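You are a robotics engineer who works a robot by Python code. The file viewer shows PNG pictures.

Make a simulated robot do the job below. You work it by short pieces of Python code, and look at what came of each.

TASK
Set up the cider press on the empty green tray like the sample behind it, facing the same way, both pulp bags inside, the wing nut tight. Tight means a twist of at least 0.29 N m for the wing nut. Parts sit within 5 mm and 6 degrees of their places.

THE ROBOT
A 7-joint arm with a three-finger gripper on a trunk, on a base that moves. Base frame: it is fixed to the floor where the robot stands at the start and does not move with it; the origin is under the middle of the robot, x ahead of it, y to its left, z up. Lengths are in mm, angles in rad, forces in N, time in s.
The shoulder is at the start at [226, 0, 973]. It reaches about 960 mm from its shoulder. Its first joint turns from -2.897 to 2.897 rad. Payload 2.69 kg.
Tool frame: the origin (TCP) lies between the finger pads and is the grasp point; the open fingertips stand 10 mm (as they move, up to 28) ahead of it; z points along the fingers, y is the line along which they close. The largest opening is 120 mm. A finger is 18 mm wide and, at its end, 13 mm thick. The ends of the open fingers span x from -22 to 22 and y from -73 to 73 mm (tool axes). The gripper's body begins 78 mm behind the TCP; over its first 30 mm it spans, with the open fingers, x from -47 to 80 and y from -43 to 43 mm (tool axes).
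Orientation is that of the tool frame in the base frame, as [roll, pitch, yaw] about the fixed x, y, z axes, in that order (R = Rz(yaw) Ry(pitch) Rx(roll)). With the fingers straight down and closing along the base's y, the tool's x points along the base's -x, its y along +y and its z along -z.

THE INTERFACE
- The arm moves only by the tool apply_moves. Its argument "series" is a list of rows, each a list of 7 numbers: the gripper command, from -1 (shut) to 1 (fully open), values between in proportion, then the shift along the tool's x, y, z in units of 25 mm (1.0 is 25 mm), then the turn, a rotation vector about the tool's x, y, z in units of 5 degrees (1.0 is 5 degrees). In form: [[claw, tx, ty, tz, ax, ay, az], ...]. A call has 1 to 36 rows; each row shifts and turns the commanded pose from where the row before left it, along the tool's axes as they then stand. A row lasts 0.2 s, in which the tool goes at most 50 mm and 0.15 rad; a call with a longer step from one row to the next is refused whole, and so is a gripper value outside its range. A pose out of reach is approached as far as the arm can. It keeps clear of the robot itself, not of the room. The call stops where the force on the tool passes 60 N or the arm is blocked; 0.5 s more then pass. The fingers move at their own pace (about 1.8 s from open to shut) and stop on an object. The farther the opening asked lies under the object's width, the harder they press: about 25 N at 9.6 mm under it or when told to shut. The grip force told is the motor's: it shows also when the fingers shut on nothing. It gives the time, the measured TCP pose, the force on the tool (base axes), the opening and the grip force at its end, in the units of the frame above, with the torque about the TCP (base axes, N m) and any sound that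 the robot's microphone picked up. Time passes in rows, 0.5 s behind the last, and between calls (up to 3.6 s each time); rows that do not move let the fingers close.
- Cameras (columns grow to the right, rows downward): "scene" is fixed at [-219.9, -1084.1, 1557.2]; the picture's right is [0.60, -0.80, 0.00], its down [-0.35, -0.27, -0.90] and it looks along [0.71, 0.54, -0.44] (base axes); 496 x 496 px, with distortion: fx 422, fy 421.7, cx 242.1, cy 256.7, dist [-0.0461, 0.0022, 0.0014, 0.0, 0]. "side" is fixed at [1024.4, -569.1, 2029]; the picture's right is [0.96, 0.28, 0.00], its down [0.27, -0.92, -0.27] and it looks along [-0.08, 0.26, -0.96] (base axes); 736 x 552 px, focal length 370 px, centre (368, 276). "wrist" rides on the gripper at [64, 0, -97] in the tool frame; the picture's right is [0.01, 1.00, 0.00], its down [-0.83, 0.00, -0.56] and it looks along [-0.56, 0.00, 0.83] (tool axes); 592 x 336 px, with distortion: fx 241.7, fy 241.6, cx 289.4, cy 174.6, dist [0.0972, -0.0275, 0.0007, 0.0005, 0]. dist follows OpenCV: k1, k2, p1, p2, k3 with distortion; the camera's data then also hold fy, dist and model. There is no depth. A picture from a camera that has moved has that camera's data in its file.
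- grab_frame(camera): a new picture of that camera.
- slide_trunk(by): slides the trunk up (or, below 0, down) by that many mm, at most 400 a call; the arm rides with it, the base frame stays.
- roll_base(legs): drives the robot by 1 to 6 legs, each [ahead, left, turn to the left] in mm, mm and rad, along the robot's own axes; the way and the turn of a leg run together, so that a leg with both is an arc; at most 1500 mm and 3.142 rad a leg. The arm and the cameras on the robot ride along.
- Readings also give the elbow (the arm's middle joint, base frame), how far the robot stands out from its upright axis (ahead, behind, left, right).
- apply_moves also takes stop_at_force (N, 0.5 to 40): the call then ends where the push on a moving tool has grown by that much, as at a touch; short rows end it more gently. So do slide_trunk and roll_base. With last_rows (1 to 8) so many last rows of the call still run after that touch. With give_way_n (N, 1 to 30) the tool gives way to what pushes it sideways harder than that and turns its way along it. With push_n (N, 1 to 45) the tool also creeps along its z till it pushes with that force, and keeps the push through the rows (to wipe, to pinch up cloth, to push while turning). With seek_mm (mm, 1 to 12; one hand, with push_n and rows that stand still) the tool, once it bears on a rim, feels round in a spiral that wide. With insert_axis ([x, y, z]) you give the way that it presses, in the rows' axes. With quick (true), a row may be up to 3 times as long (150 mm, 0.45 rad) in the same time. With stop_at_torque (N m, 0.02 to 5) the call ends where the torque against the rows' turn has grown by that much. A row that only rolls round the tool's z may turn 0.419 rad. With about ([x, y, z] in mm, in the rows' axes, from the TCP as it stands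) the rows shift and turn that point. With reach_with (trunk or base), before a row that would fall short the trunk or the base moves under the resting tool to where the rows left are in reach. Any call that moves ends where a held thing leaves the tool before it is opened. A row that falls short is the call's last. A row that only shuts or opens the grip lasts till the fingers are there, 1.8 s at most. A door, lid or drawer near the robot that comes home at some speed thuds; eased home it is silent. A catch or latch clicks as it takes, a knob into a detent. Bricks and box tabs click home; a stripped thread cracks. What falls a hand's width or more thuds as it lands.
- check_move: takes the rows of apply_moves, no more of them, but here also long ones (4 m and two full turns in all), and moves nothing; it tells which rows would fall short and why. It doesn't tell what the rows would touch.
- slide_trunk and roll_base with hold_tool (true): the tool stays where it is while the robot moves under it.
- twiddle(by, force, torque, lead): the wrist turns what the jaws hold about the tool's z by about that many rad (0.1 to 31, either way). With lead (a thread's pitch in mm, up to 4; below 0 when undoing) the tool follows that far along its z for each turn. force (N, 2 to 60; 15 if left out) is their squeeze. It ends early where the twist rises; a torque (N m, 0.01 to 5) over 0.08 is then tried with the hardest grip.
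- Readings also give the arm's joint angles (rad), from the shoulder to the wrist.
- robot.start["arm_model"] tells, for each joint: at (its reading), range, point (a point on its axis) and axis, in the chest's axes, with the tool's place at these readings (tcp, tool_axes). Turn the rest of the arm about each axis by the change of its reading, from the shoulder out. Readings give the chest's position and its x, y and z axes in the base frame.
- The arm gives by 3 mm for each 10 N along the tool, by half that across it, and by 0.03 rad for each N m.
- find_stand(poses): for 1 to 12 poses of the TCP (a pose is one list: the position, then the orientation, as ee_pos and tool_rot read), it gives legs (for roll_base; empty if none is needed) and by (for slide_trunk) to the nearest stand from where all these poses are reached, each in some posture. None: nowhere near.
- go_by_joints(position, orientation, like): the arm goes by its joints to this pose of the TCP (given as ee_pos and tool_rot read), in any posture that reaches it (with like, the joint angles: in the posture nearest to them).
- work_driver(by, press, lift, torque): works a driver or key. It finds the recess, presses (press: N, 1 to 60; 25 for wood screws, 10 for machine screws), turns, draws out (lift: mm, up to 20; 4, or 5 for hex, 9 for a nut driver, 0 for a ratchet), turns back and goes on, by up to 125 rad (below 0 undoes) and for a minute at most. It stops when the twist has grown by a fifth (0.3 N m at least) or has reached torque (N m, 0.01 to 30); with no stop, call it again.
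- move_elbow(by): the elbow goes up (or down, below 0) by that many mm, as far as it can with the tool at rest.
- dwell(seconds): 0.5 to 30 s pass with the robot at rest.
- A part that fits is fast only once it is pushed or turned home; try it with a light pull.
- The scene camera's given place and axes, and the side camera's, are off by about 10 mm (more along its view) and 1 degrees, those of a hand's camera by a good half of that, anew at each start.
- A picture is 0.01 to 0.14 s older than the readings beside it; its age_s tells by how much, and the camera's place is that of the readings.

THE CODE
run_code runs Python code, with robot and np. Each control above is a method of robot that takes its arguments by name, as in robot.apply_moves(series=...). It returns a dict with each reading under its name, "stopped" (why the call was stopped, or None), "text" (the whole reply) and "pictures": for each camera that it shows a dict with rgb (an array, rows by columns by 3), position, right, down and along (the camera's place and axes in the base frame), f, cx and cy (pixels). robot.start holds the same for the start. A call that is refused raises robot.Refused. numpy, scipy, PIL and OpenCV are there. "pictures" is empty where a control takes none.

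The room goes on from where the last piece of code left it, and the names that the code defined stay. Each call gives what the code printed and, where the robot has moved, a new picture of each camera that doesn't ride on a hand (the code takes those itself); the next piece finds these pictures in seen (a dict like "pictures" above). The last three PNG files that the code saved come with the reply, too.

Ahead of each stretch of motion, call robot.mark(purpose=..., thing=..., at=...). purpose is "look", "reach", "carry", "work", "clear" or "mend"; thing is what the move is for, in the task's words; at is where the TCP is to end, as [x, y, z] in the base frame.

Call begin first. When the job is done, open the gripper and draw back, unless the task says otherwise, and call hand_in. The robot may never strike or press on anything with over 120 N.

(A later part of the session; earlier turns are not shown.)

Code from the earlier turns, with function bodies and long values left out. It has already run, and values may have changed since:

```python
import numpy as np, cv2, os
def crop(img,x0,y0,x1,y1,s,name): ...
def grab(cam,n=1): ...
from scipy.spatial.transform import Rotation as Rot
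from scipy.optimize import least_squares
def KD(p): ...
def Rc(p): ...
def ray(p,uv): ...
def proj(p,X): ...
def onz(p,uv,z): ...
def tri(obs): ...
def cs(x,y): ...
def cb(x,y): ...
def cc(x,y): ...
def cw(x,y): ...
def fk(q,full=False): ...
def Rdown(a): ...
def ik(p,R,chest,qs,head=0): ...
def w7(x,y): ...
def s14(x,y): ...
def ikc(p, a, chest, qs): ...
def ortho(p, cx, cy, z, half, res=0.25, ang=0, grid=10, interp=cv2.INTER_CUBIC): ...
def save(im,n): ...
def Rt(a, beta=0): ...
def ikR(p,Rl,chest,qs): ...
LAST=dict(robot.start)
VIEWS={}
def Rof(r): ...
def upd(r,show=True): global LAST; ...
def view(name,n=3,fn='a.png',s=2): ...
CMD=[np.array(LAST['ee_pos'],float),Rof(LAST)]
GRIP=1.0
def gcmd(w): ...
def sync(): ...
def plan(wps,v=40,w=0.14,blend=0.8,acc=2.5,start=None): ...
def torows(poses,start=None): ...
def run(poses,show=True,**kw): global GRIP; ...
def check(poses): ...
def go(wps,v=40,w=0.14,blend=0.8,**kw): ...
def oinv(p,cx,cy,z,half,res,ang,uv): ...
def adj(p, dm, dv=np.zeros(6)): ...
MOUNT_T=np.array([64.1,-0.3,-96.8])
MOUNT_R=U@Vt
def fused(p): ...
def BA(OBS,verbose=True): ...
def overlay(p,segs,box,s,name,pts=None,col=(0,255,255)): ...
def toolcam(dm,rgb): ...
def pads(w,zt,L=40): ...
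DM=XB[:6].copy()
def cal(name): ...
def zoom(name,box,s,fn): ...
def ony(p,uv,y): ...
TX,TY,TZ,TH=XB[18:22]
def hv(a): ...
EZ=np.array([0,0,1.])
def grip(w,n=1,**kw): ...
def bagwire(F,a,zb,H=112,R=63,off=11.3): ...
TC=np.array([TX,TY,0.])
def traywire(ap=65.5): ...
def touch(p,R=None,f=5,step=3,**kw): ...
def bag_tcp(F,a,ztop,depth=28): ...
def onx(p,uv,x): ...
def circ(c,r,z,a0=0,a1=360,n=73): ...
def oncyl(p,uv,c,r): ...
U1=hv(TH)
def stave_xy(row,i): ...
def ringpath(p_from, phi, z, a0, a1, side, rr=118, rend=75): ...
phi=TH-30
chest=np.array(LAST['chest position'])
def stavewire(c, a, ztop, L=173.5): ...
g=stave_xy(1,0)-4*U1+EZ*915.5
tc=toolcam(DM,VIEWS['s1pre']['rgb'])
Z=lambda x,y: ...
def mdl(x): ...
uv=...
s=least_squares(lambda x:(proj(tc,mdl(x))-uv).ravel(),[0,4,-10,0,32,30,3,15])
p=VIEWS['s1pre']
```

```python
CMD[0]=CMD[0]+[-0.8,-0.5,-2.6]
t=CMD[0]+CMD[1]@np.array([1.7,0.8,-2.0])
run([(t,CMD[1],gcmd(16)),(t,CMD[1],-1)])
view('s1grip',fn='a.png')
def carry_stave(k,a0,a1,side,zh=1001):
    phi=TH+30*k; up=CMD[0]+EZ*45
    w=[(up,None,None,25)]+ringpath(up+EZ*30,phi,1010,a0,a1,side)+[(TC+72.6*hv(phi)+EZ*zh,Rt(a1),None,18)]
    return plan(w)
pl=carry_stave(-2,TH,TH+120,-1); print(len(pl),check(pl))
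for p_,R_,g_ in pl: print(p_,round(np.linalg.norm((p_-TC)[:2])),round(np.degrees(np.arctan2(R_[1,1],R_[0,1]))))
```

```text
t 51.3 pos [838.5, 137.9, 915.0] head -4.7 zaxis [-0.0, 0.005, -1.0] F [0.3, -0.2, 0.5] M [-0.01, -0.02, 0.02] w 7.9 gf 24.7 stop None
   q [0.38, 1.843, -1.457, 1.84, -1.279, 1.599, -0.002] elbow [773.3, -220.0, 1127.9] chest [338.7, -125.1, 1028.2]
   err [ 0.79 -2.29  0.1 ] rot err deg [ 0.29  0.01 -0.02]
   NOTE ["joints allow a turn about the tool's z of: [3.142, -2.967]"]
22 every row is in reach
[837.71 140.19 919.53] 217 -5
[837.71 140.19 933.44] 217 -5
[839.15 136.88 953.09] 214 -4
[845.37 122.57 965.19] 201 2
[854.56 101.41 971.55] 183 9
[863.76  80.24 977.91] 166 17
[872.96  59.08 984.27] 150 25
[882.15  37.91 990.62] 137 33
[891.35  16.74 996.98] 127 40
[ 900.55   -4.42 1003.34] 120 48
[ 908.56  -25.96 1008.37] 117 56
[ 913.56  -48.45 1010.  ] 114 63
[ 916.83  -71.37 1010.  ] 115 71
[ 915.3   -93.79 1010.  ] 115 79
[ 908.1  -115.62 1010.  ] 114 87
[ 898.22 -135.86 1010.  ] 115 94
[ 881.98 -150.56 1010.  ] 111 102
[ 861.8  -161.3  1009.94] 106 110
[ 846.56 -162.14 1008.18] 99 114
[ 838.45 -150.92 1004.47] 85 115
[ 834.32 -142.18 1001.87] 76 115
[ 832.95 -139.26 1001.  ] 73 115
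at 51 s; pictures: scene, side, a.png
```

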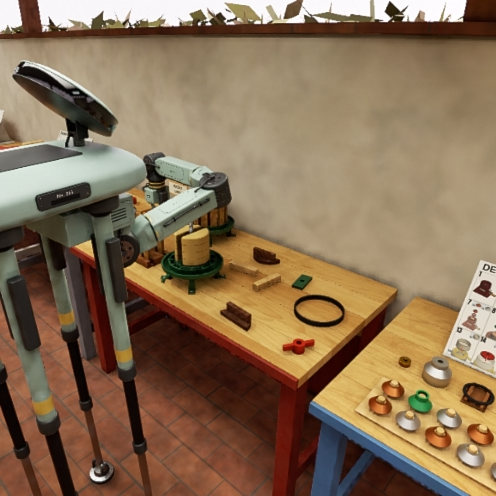

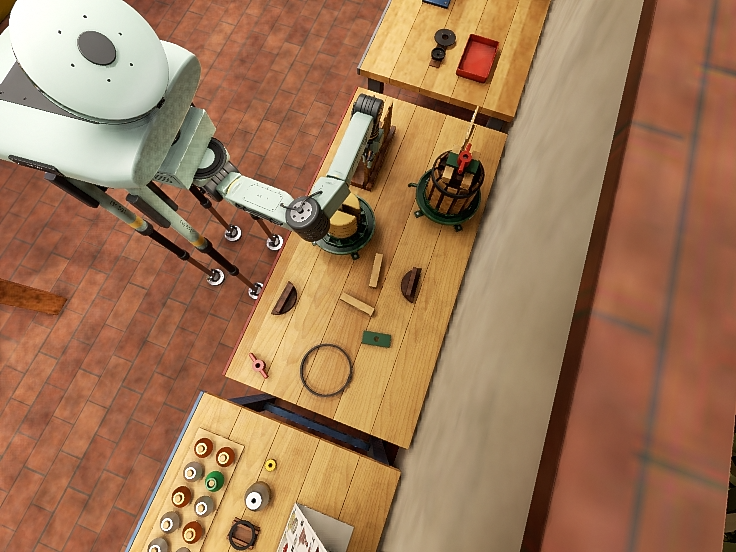

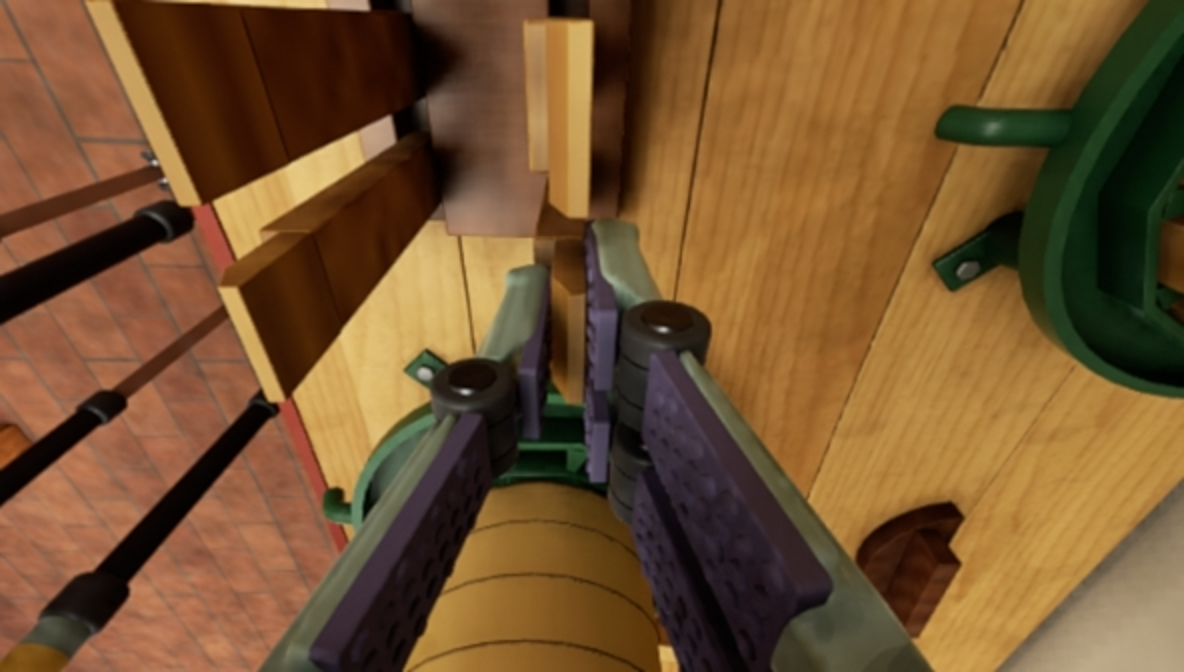

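```python
def carry_stave(k,a0,a1,side,zh=1001,dr=0,dt=0,Rfix=np.eye(3)):
    phi=TH+30*k; p0=CMD[0]; up=p0+EZ*45
    rp=ringpath(up+EZ*50,phi,1010,a0,a1,side)
    d=rp[0][0]-up; D=np.linalg.norm(d[:2]); f=min(0.5,45/D)
    a_first=Rot.from_matrix(CMD[1].T@rp[0][1]).as_rotvec()
    mid=(up+np.r_[d[:2]*f,0]+EZ*(1007-up[2]),CMD[1]@Rot.from_rotvec(a_first*f).as_matrix())
    w=[(up,None,None,25),mid]+rp+[(TC+(72.6+dr)*hv(phi)+dt*hv(phi-90)+EZ*zh,Rt(a1)@Rfix,None,18)]
    return plan(w)
pl=carry_stave(-2,TH,TH+120,-1); print(len(pl),check(pl))
print([(int(p_[2]),round(np.linalg.norm((p_-TC)[:2]))) for p_,R_,g_ in pl])
robot.mark(purpose='carry',thing='stave',at=(TC+72.6*hv(TH-60)+EZ*968).tolist())
run(pl); view('s1hov',fn='a.png'); p=cal('s1hov')
def pocketwire(k,z=None):
    z=TZ if z is None else z; phi=TH+30*k
    return [[TC+r*hv(phi)+t*hv(phi+90)+EZ*z for r,t in[(68,-15.7),(82,-15.7),(82,15.7),(68,15.7),(68,-15.7)]]]
overlay(p,traywire()+pocketwire(-2),(210,30,360,170),7,'b.png'); zoom('s1hov',(240,60,320,140),12,'c.png');
```

```text
22 every row is in reach
[(919, 217), (933, 217), (955, 214), (980, 201), (999, 183), (1007, 166), (1007, 150), (1008, 137), (1008, 127), (1009, 120), (1009, 117), (1010, 114), (1010, 115), (1010, 115), (1010, 114), (1010, 115), (1010, 111), (1009, 106), (1008, 99), (1004, 85), (1001, 76), (1001, 73)]
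t 56.0 pos [832.3, -140.7, 1004.7] head 115.1 zaxis [-0.006, -0.002, -1.0] F [0.0, -0.6, -0.9] M [0.03, -0.01, 0.01] w 7.9 gf 25.5 stop None
   q [1.108, 1.852, -1.159, 1.998, -1.131, 1.812, -2.574] elbow [619.9, -414.4, 1140.4] chest [338.0, -125.6, 1027.8]
   err [-0.65 -1.44  3.7 ] rot err deg [-0.12  0.33 -0.14]
   NOTE ["joints allow a turn about the tool's z of: [1.571, -0.524]"]
at 56 s; pictures: scene, side, a.png, b.png, c.png
```

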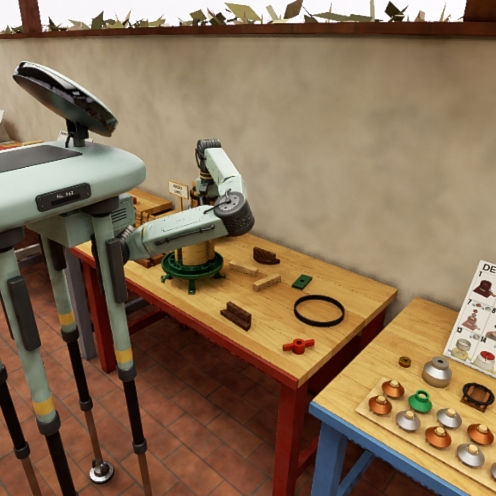

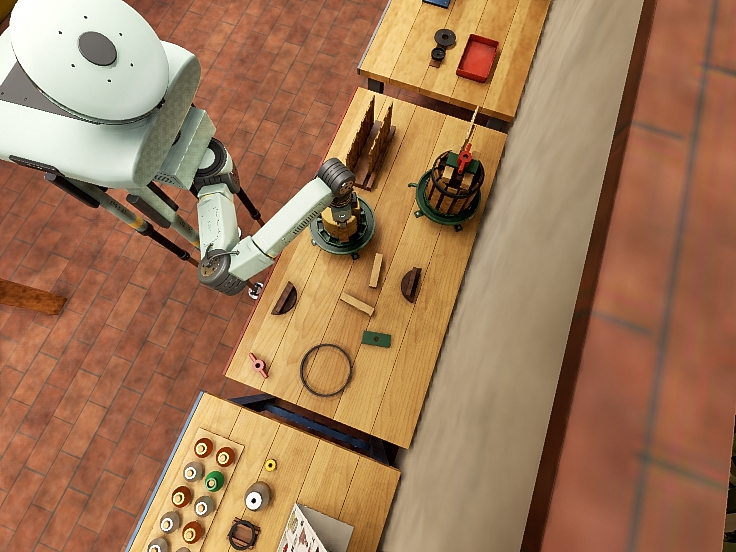

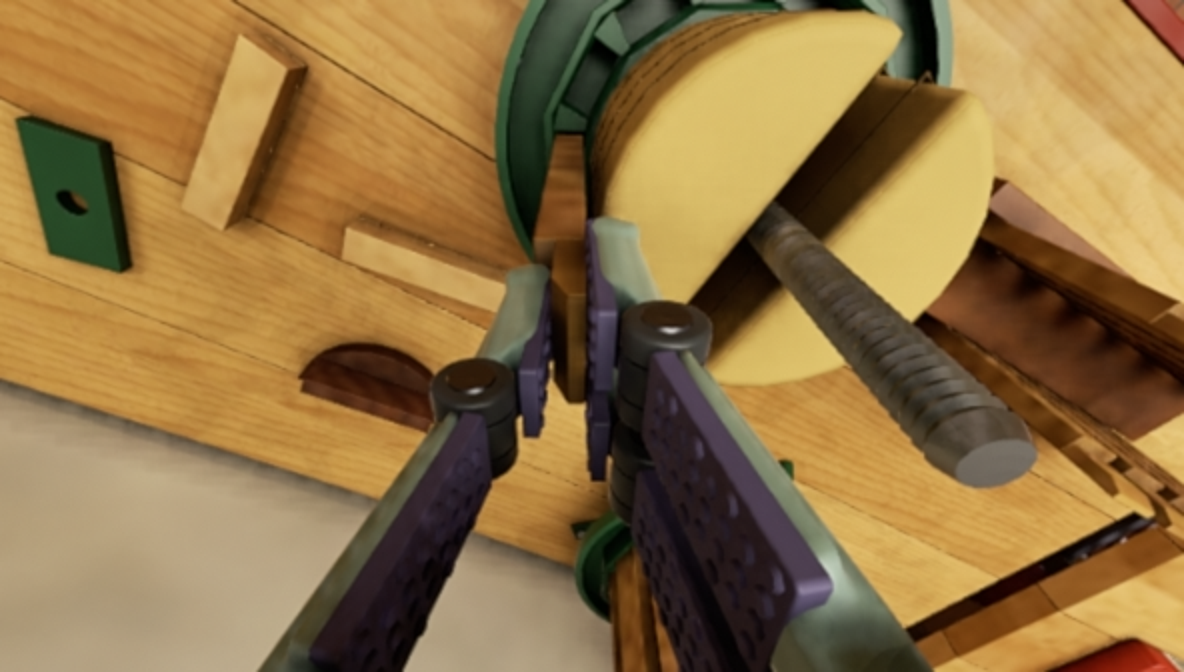

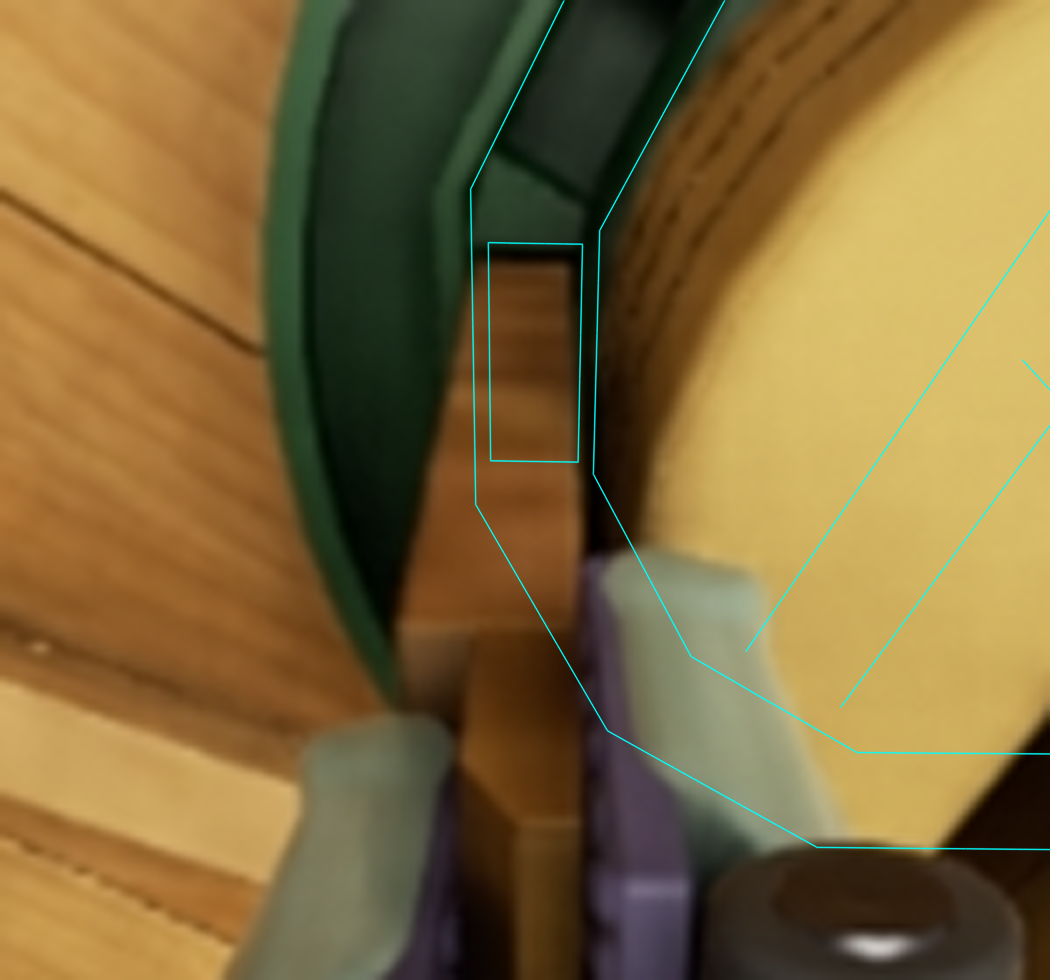

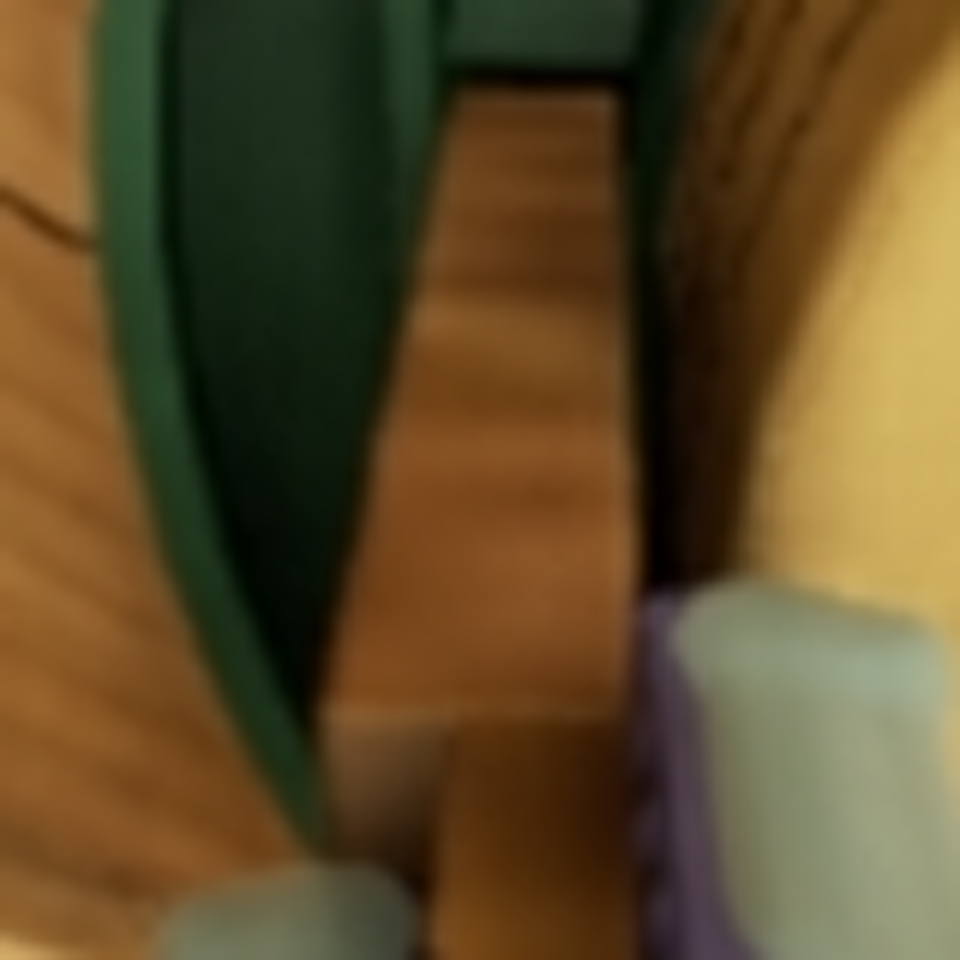

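```python
Zc=lambda x,y:[240+(x+.5)/12-.5,60+(y+.5)/12-.5]
Zb=lambda x,y:[210+(x+.5)/7-.5,30+(y+.5)/7-.5]
tc=toolcam(DM,VIEWS['s1hov']['rgb'])
def onzt(p,uv,z): return onz(p,uv,z)
for z in (160,165,170): print(z,onz(tc,Zc(457,88),z),onz(tc,Zc(617,90),z))
print('shoulder',onz(tc,Zc(322,713),24.3),onz(tc,Zc(455,715),24.3),'top',onz(tc,Zb(520,820),-8.5),onz(tc,cw(577,402),-8.5))
p=cal('s1hov'); phi=TH-60
def rt(X,phi): d=X-TC; return np.array([d@hv(phi),d@hv(phi+90),X[2]])
print('cam',rt(p['position'],phi))
zb_=p['position'][2]-96.8-165
print('foot',rt(onz(p,Zc(457,88),zb_),phi),rt(onz(p,Zc(617,90),zb_),phi))
print('wedge edge',rt(onz(p,Zc(450,62),TZ),phi),rt(onz(p,Zc(635,65),TZ),phi),'ring inner edge',rt(onz(p,Zc(432,40),TZ),phi),'ring outer',rt(onz(p,Zc(382,40),TZ),phi))
```

```text
160 [ 15.29  -9.41 160.  ] [ 15.36   3.6  160.  ]
165 [ 14.36  -9.63 165.  ] [ 14.44   3.64 165.  ]
170 [ 13.44  -9.84 170.  ] [ 13.52   3.67 170.  ]
shoulder [15.43 -9.75 24.3 ] [15.46 -3.94 24.3 ] top [16.45  0.09 -8.5 ] [-12.58   2.28  -8.5 ]
cam [  71.48  -62.8  1102.28]
foot [ 83.09 -15.78 840.48] [ 69.88 -15.83 840.48]
wedge edge [ 84.32 -15.15 825.69] [ 68.26 -15.16 825.69] ring inner edge [ 85.84 -16.83 825.69] ring outer [ 90.16 -16.75 825.69]
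at 56 s; pictures: none, as the robot has not moved
```

```python
def lower(shift,drop,f=4,first=6):
    p0=CMD[0].copy(); ps=[(p0+shift*0.7-EZ*2.5,CMD[1],GRIP),(p0+shift-EZ*first,CMD[1],GRIP)]
    n=int(np.ceil((drop-first)/4.5))
    ps+=[(p0+shift-EZ*(first+(drop-first)*(i+1)/n),CMD[1],GRIP) for i in range(n)]
    return run(ps,stop_at_force=f)
r=lower(1.5*hv(phi+90)-0.9*hv(phi),42)
view('s1down',fn='a.png'); print(cal('s1down')['position'])
```

```text
t 58.6 pos [833.6, -138.6, 967.9] head 115.2 zaxis [0.004, 0.003, -1.0] F [-0.1, -0.6, 0.7] M [-0.04, -0.03, 0.01] w 7.9 gf 24.5 stop stopped in row 10: the force on the tool changed by as much as was asked; the commanded pose now lies on the row's line, as far along as the tool got
   q [1.119, 1.799, -1.215, 2.059, -1.197, 1.761, -2.557] elbow [620.7, -421.4, 1119.4] chest [337.8, -125.5, 1027.7]
STOPPED: stopped in row 10: the force on the tool changed by as much as was asked; the commanded pose now lies on the row's line, as far along as the tool got
[ 774.76 -163.69 1065.45]
at 59 s; pictures: scene, side, a.png
```

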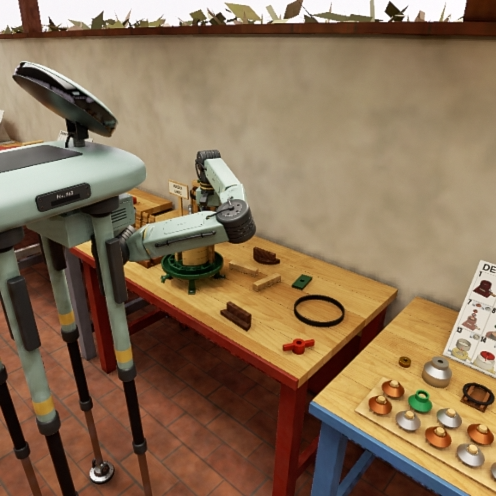

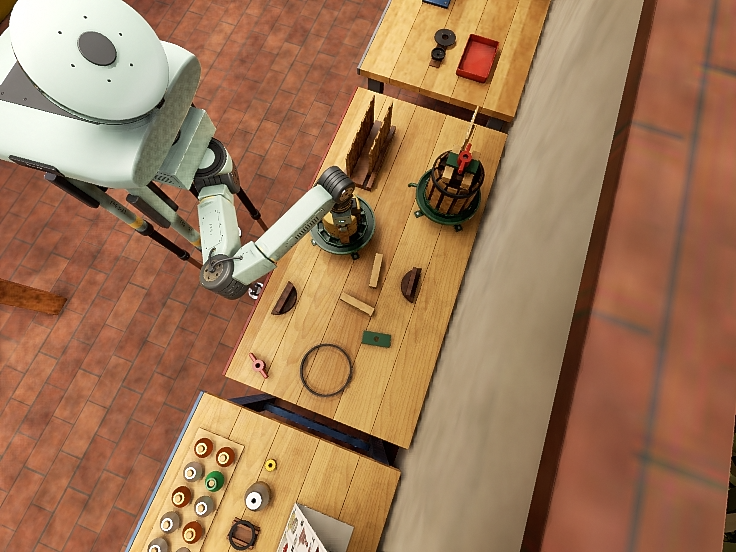

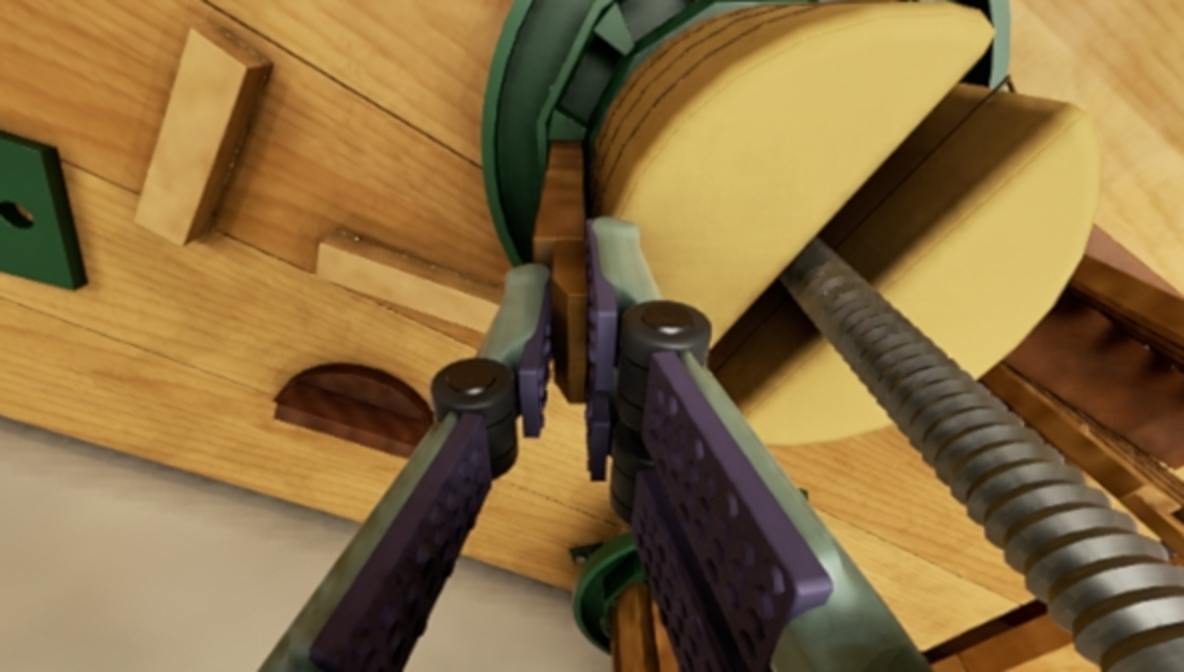

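```python
def head(R=None):
    R=CMD[1] if R is None else R; return np.degrees(np.arctan2(R[1,1],R[0,1]))
def truepose(name):
    p=VIEWS[name]; f=fused(p); R=(MOUNT_R.T@Rc(f)).T
    return f['position']-R@MOUNT_T,R
def release_and_next(row,i,a0,a1,side,zh=965,w=21,dry=False):
    p0=CMD[0].copy(); R0=CMD[1].copy()
    g=stave_xy(row,i)-4*U1
    up=p0+EZ*44
    # path from the rack to the pocket, reversed
    d=p0-TC; phi=np.degrees(np.arctan2(d[1],d[0]))
    rp=ringpath(g+EZ*1000,phi,1014,a1,a0,side,rr=92)[:-1]
    dd=(rp[0][0] if rp else up)-(g+EZ*1000); D=np.linalg.norm(dd[:2])
    w_=[(up,None,w,22)]+[(q,R) for q,R in rp[::-1]]+[(g+EZ*985+np.r_[dd[:2]/D*25,0],Rt(a1+(a0-a1)*0.03)),(g+EZ*zh,Rt(a1),w,25)]
    global GRIP
    G0=GRIP; GRIP=gcmd(w); pl=[(p0,R0,gcmd(w))]+plan(w_,v=42); GRIP=G0
    if dry: return pl
    robot.mark(purpose='clear',thing='stave',at=up.tolist())
    run(pl[:1],show=False)
    robot.mark(purpose='reach',thing='stave',at=(g+EZ*915).tolist())
    return run(pl[1:])
pl=release_and_next(0,0,TH+120,TH+180,1,dry=True)
print(len(pl),check(pl+[(pl[-1][0]-EZ*50,pl[-1][1],0)]))
print([(int(p_[2]),round(np.linalg.norm((p_-TC)[:2])),round(head(R_))) for p_,R_,g_ in pl])
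```

```text
17 every row is in reach
[(967, 72, 115), (971, 72, 115), (983, 72, 115), (1001, 73, 116), (1012, 79, 119), (1013, 87, 124), (1014, 88, 130), (1014, 88, 136), (1013, 88, 141), (1011, 91, 147), (1006, 104, 153), (999, 126, 159), (993, 155, 165), (986, 186, 171), (975, 208, 174), (967, 218, 175), (965, 221, 175)]
at 59 s; pictures: scene, side
```

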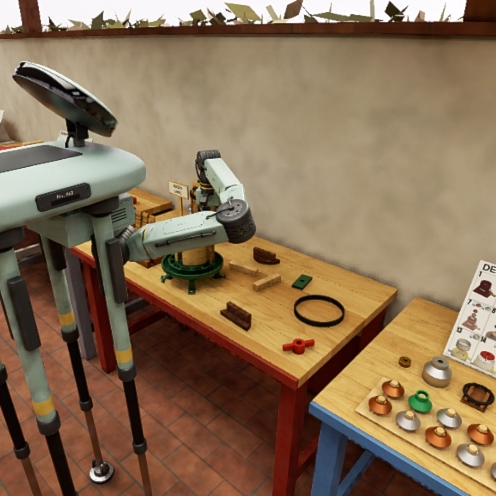

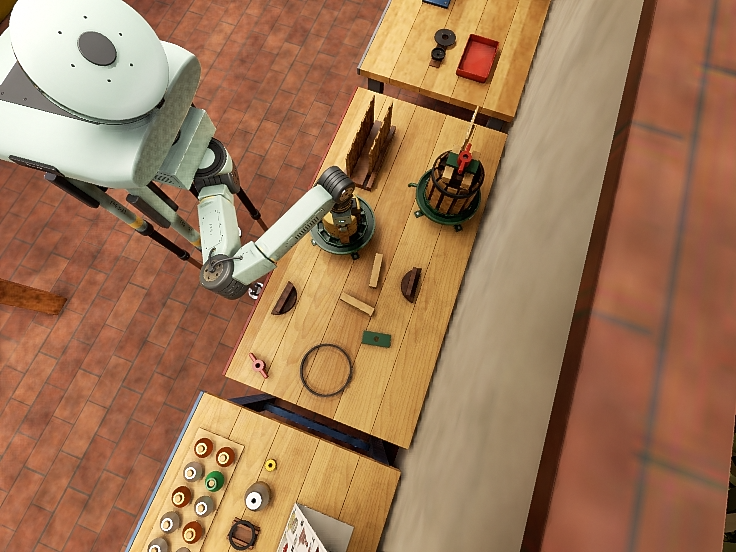

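```python
r=release_and_next(0,0,TH+120,TH+180,1)
view('s2pre',fn='a.png'); print(truepose('s2pre')[0],CMD[0])
p=cal('s2pre')
overlay(p,stavewire(stave_xy(0,0),TH,923.2)+stavewire(stave_xy(0,1),TH,923.2)+stavewire(stave_xy(1,1),TH,923.2),(150,50,360,250),5,'b.png');
```

```text
NOTE ['mean force: [0.08, 0.13, 0.02]', "joints allow a turn about the tool's z of: [1.92, -0.524]"]
t 63.1 pos [771.4, 144.8, 963.3] head 175.2 zaxis [-0.003, -0.004, -1.0] F [-0.1, 0.9, -0.2] M [-0.02, 0.01, -0.01] w 21.2 gf 0.0 stop None
   q [0.367, 1.881, -1.318, 1.953, -1.183, 1.682, -2.972] elbow [768.7, -215.5, 1147.2] chest [338.1, -124.0, 1028.9]
   err [ 3.59 -0.03 -1.7 ] rot err deg [-0.22  0.17 -0.1 ]
   NOTE ["joints allow a turn about the tool's z of: [6.109, 0.0]"]
[771.56 144.79 963.42] [767.81 144.83 965.  ]
at 63 s; pictures: scene, side, a.png, b.png
```

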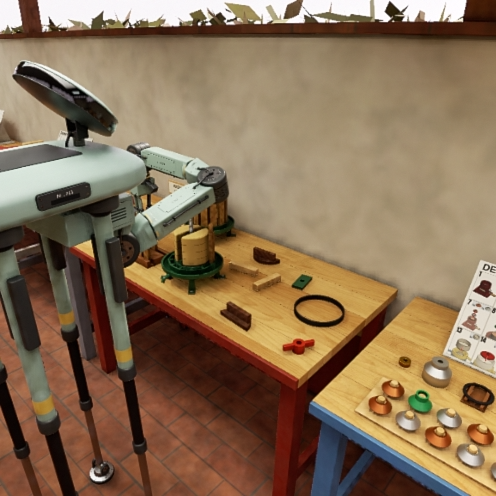

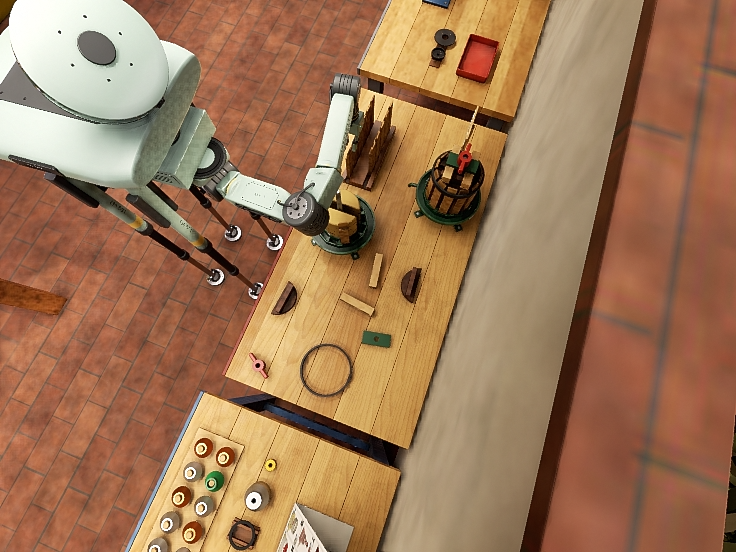

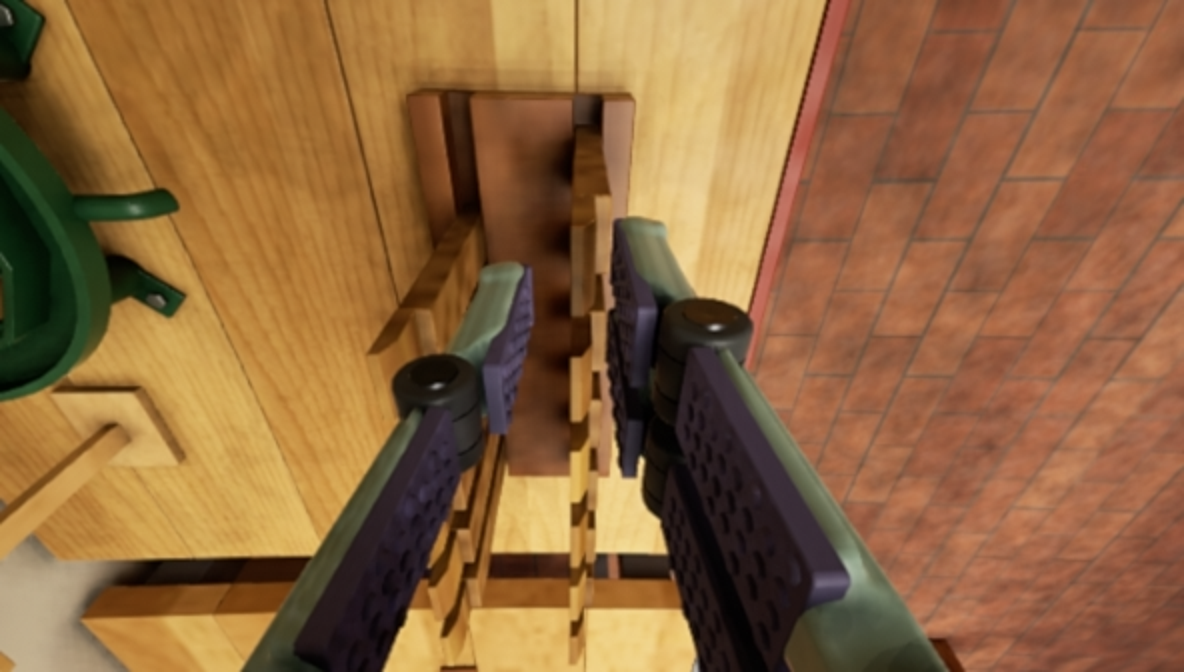

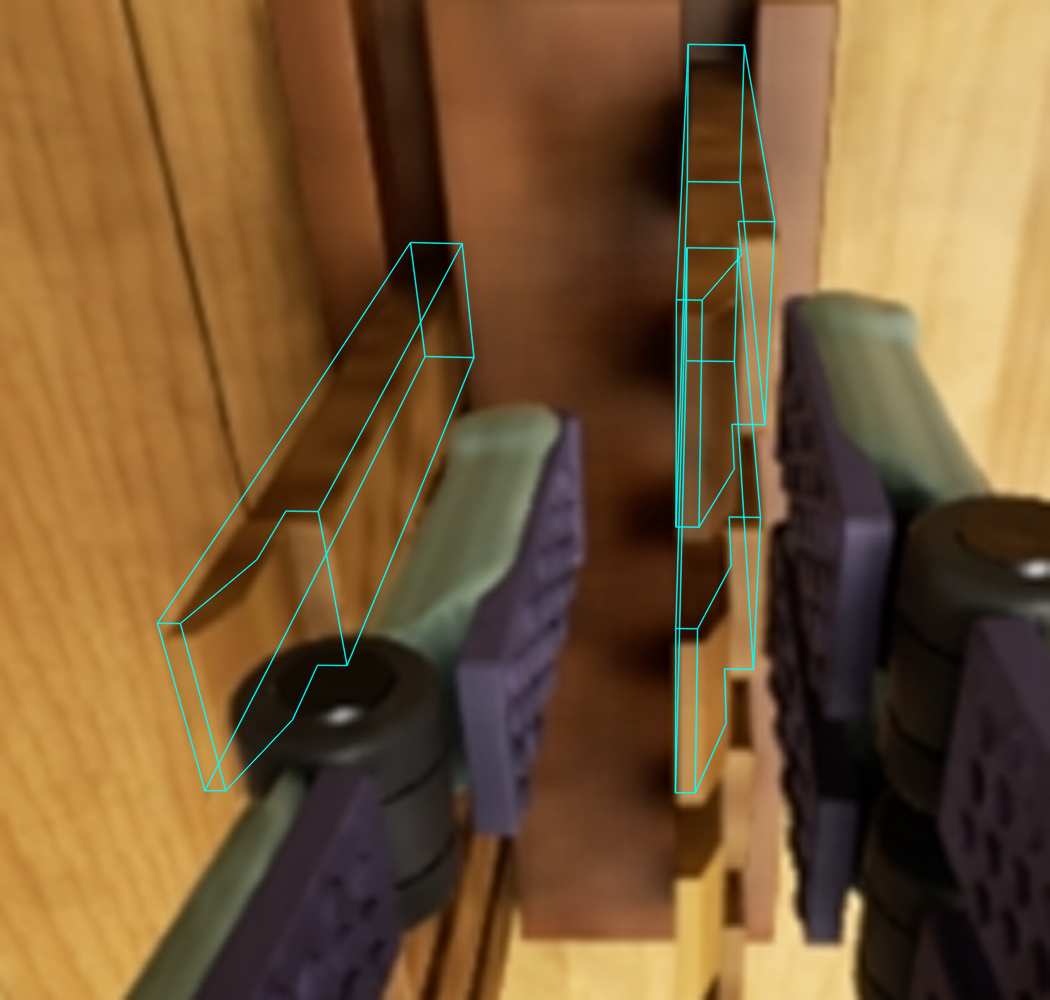

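```python
N0=np.array([771.8,145.8,0.])
def pick_stave(row,i,vname,dz=0):
    tp,tR=truepose(vname); CMD[0]=tp.copy()
    g=stave_xy(row,i)-4*U1+EZ*(915.6+dz)
    pl=plan([(g+EZ*36,None,None,14),(g,None,16,22)],blend=0.5)
    r=run(pl+[(g,CMD[1],-1)]); return r
r=pick_stave(0,0,'s2pre')
view('s2grip',fn='a.png'); print(truepose('s2grip')[0])
pl=carry_stave(-1,TH+180,TH-30,-1,zh=999); print(len(pl),check(pl))
print([(int(p_[2]),round(np.linalg.norm((p_-TC)[:2])),round(head(R_))) for p_,R_,g_ in pl])
```

```text
t 65.4 pos [765.5, 146.5, 915.6] head 175.1 zaxis [-0.002, -0.004, -1.0] F [0.9, -0.1, -0.5] M [0.01, -0.06, -0.03] w 7.8 gf 24.5 stop None
   q [0.363, 1.836, -1.401, 2.016, -1.255, 1.611, -2.939] elbow [774.2, -210.4, 1127.2] chest [338.4, -124.6, 1028.7]
   err [-2.31  0.37  0.  ] rot err deg [-0.22  0.11 -0.15]
   NOTE ["joints allow a turn about the tool's z of: [5.934, 0.0]"]
[765.77 146.83 915.8 ]
33 every row is in reach
[(920, 222, 175), (934, 222, 175), (956, 220, 174), (972, 213, 168), (985, 202, 160), (998, 192, 152), (1006, 182, 145), (1008, 172, 137), (1009, 163, 129), (1009, 155, 121), (1010, 147, 113), (1010, 139, 105), (1010, 133, 97), (1010, 128, 89), (1010, 123, 81), (1010, 120, 74), (1010, 118, 66), (1010, 117, 58), (1010, 116, 50), (1010, 115, 42), (1010, 116, 34), (1010, 117, 26), (1010, 116, 18), (1010, 115, 11), (1010, 116, 3), (1010, 116, -5), (1010, 112, -13), (1010, 109, -21), (1009, 106, -29), (1007, 100, -34), (1003, 86, -35), (1000, 76, -35), (999, 73, -35)]
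at 65 s; pictures: scene, side, a.png
```

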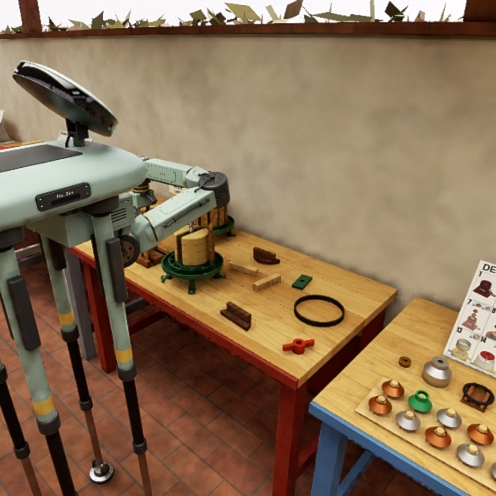

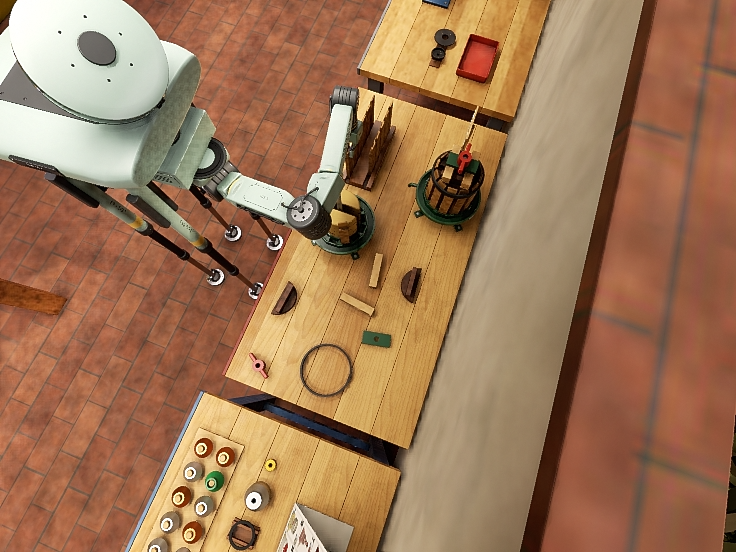

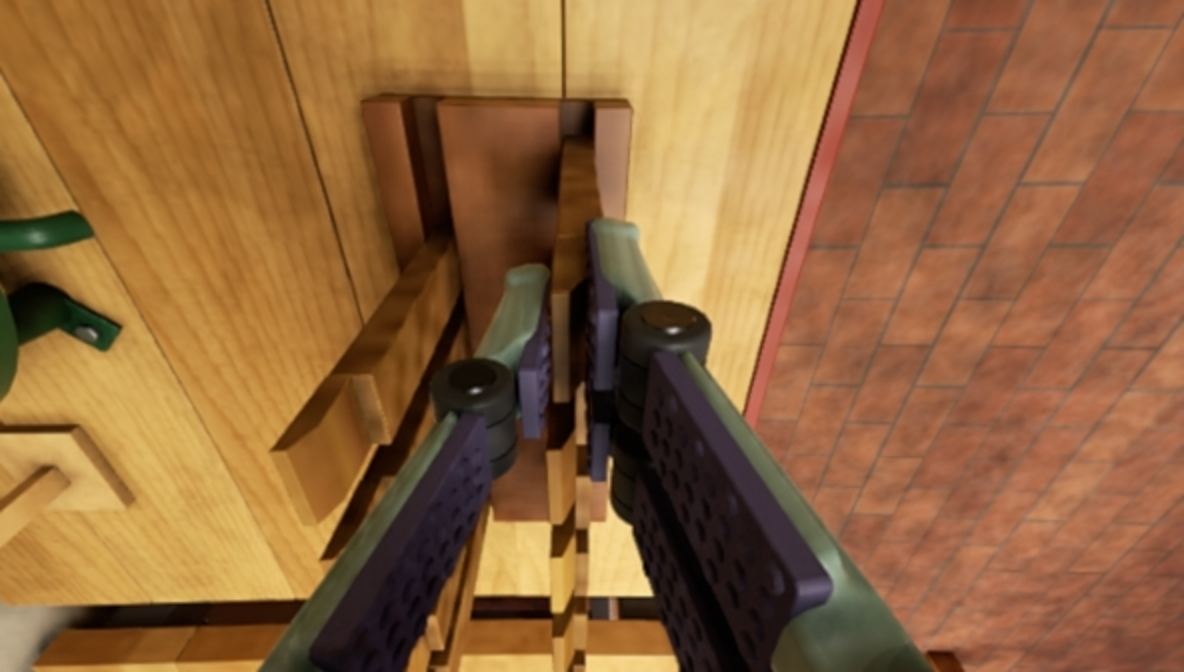

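```python
from scipy.ndimage import map_coordinates, gaussian_filter
def edge_score(p,segs,shifts,sig=0.6,mask=None):
    # gradient across the model's edges, for each trial shift of the model
    im=np.log(p['rgb'].astype(np.float32).mean(2)+12)
    gx=gaussian_filter(im,sig,order=(0,1)); gy=gaussian_filter(im,sig,order=(1,0))
    P=[];Q=[];S=[]
    for a,b,sg in segs:
        a=np.array(a);b=np.array(b); n=max(2,int(np.linalg.norm(b-a)/1.0))
        for t in (np.arange(n)+.5)/n: P.append(a+(b-a)*t); Q.append(a+(b-a)*(t+1e-2)); S.append(sg)
    P=np.array(P);Q=np.array(Q);S=np.array(S)
    u0=proj(p,P); d=proj(p,Q)-u0; d/=np.linalg.norm(d,axis=1)[:,None]; nn=np.c_[d[:,1],-d[:,0]]
    ok=(u0[:,0]>3)&(u0[:,0]<588)&(u0[:,1]>3)&(u0[:,1]<332)
    if mask is not None: ok&=mask[np.clip(u0[:,1].round().astype(int),0,335),np.clip(u0[:,0].round().astype(int),0,591)]
    P,nn,S=P[ok],nn[ok],S[ok]; out=[]
    for s in shifts:
        u=proj(p,P+s); c=[u[:,1],u[:,0]]
        g=map_coordinates(gx,c,order=1,mode='nearest')*nn[:,0]+map_coordinates(gy,c,order=1,mode='nearest')*nn[:,1]
        out.append(np.sum(np.where(S==0,np.abs(g),g*S)))
    return np.array(out),len(P)
def traysegs():
    segs=[]; t15=np.tan(np.radians(15))
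    for k in range(12):
        ph=TH+30*k; X=lambda r,t:TC+r*hv(ph)+t*hv(ph+90)+EZ*TZ
        segs+=[(X(85.1,-20),X(85.1,20),0),(X(89.1,-22),X(89.1,22),0),(X(69.5,15.8),X(82.5,15.8),0),(X(69.5,-15.8),X(82.5,-15.8),0)]
    return segs
def greenmask(p):
    im=gaussian_filter(p['rgb'].astype(np.float32),(0.7,0.7,0))
    bad=(im[...,0]>im[...,1]+4)|(im[...,2]>im[...,1]+2)
    bad[105:,215:360]|=True
    return cv2.dilate(bad.astype(np.uint8),np.ones((5,5),np.uint8))==0
def measure_foot(name,k,sgn=1,box=(225,20,345,130)):
    """sgn=+1: two fingers inside (camera clockwise of the pocket)"""
    p=cal(name); phi=TH+30*k; er=hv(phi); et=hv(phi+90)
    gr=np.arange(-2.5,2.51,0.25); sh=[a*er+b*et for a in gr for b in gr]
    sc,n=edge_score(p,traysegs(),sh,mask=greenmask(p)); off=sh[int(np.argmax(sc))]
    q=dict(p); q['position']=p['position']-off
    im=p['rgb'].astype(np.float32); ch=im[...,0]-im[...,1]*1.0
    # foot: first rows where the brown begins, near the predicted place
    tcam=toolcam(DM,None); u=proj(tcam,[14.5,-2.5*sgn,165.]); c=int(round(u[0])); r0=int(round(u[1]))
    col=im[r0-9:r0+10,c-3:c+4,0].mean(1); lo=col[:]; brown=ch[r0-9:r0+10,c-3:c+4].mean(1)
    j=np.argmax(brown>0.5*brown[-5:].mean()); 
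    seg=col[max(j-3,0):j+3]; half=0.5*(seg.min()+col[j+1:j+4].mean()); jj=max(j-3,0)+np.argmin(seg)
    while col[jj+1]<half: jj+=1
    row=r0-9+jj+(half-col[jj])/(col[jj+1]-col[jj])
    rr=int(round(row))+3; line=im[rr-1:rr+2,c-14:c+15,0].mean(0); m=line[11:18].mean()
    def cross(step):
        i=14
        while ch[rr-1:rr+2,c-14+i+step].mean()>0.3*ch[rr-1:rr+2,c-2:c+3].mean() and 3<i<25: i+=step
        bg=min(line[i+step],line[i+2*step],line[i+3*step]); h=0.5*(bg+line[i-step:i-step+1].mean()); i-=step
        while line[i+step]>h and 1<i<27: i+=step
        return c-14+i+step*(line[i]-h)/(line[i]-line[i+step])
    cl,cr=cross(-1),cross(1)
    zf=q['position'][2]-97.6-165
    # side edges were read 3 px up the stave
    e=rt(onz(q,[c,row],zf),phi); dz=(rr-row)/ (proj(tcam,[14.5,-2.5*sgn,155.])[1]-u[1])*10
    A=rt(onz(q,[cl,rr],zf+dz),phi); B=rt(onz(q,[cr,rr],zf+dz),phi)
    rc=0.5*(A[0]+B[0]); tcn=e[1]+sgn*14.9
    print('tray offset r,t',np.round([off@er,off@et],2),'n',n,'| foot r %.1f..%.1f centre %.2f, t centre %.2f, z %.1f'%(A[0],B[0],rc,tcn,zf),'| px row %.1f cols %.1f %.1f'%(row,cl,cr))
    foot=[[TC+r*er+(e[1])*et+EZ*zf for r in (rc-6.5,rc+6.5)]]
    im2=overlay(q,[[a,b] for a,b,_ in traysegs()]+foot,box,8,'b.png')
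    return (75.2-rc)*er-tcn*et,zf
print(measure_foot('s1hov',-2))
robot.mark(purpose='carry',thing='stave',at=(TC+72.6*hv(TH-30)+EZ*968).tolist())
run(pl); view('s2hov',fn='a.png'); sh,zf=measure_foot('s2hov',-1,-1); print(sh,zf)
```

```text
tray offset r,t [0.75 0.75] n 149 | foot r 82.5..69.1 centre 75.84, t centre -1.34, z 839.7 | px row 67.2 cols 276.9 291.0
(array([0.94, 1.15, 0.  ]), np.float64(839.6836534110163))
t 72.7 pos [861.1, -113.9, 1000.0] head -34.6 zaxis [-0.002, -0.002, -1.0] F [-0.8, -0.3, -0.9] M [0.03, -0.03, -0.03] w 7.8 gf 25.0 stop None
   q [1.042, 1.969, -1.278, 1.916, -1.094, 1.693, 0.002] elbow [632.6, -391.8, 1173.9] chest [339.1, -125.5, 1026.9]
   err [-0.52  1.07  1.  ] rot err deg [-0.12  0.13  0.13]
   NOTE ["joints allow a turn about the tool's z of: [2.967, -3.142]"]
tray offset r,t [ 0.75 -0.25] n 188 | foot r 62.8..80.2 centre 71.51, t centre -1.43, z 835.1 | px row 67.2 cols 278.1 296.3
[ 3.85 -0.93  0.  ] 835.1029650705162
at 73 s; pictures: scene, side, a.png, b.png
```

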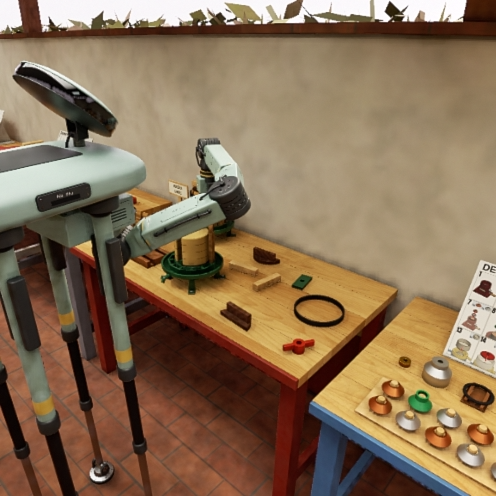

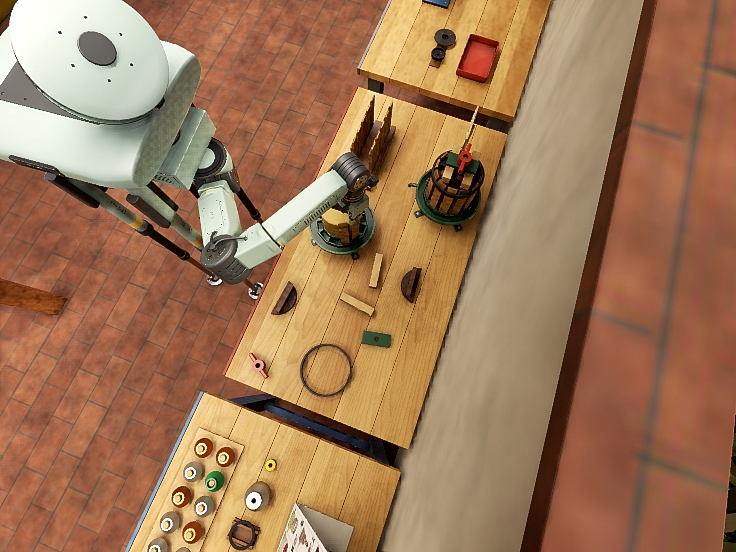

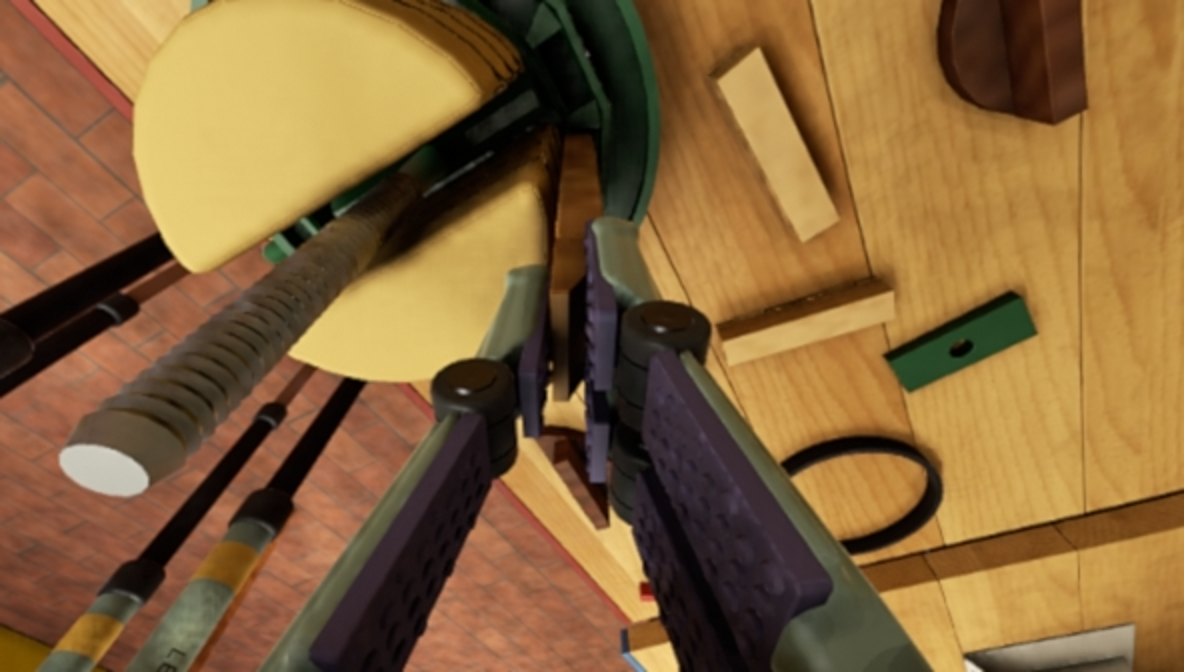

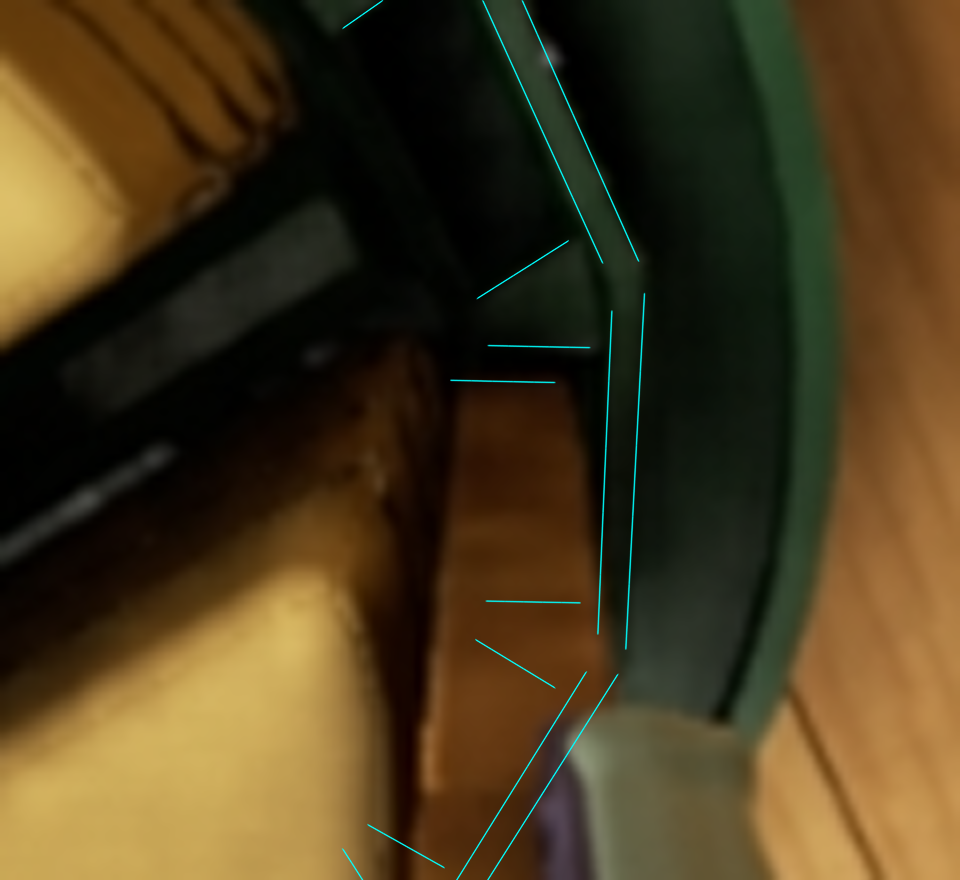

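```python
phi=TH-30
r=lower(1.4*hv(phi+90)+1.6*hv(phi),37,first=4)
view('s2down',fn='a.png'); print(truepose('s2down')[0])
```

```text
t 75.3 pos [861.7, -114.2, 967.5] head -34.5 zaxis [-0.0, -0.001, -1.0] F [-0.2, -0.9, 0.0] M [0.02, -0.03, 0.0] w 7.8 gf 25.0 stop stopped in row 10: the force on the tool changed by as much as was asked; the commanded pose now lies on the row's line, as far along as the tool got
   q [1.045, 1.932, -1.326, 1.963, -1.143, 1.646, 0.017] elbow [639.4, -396.2, 1164.5] chest [339.0, -125.5, 1026.8]
STOPPED: stopped in row 10: the force on the tool changed by as much as was asked; the commanded pose now lies on the row's line, as far along as the tool got
[ 861.31 -114.21  968.34]
at 75 s; pictures: scene, side, a.png
```

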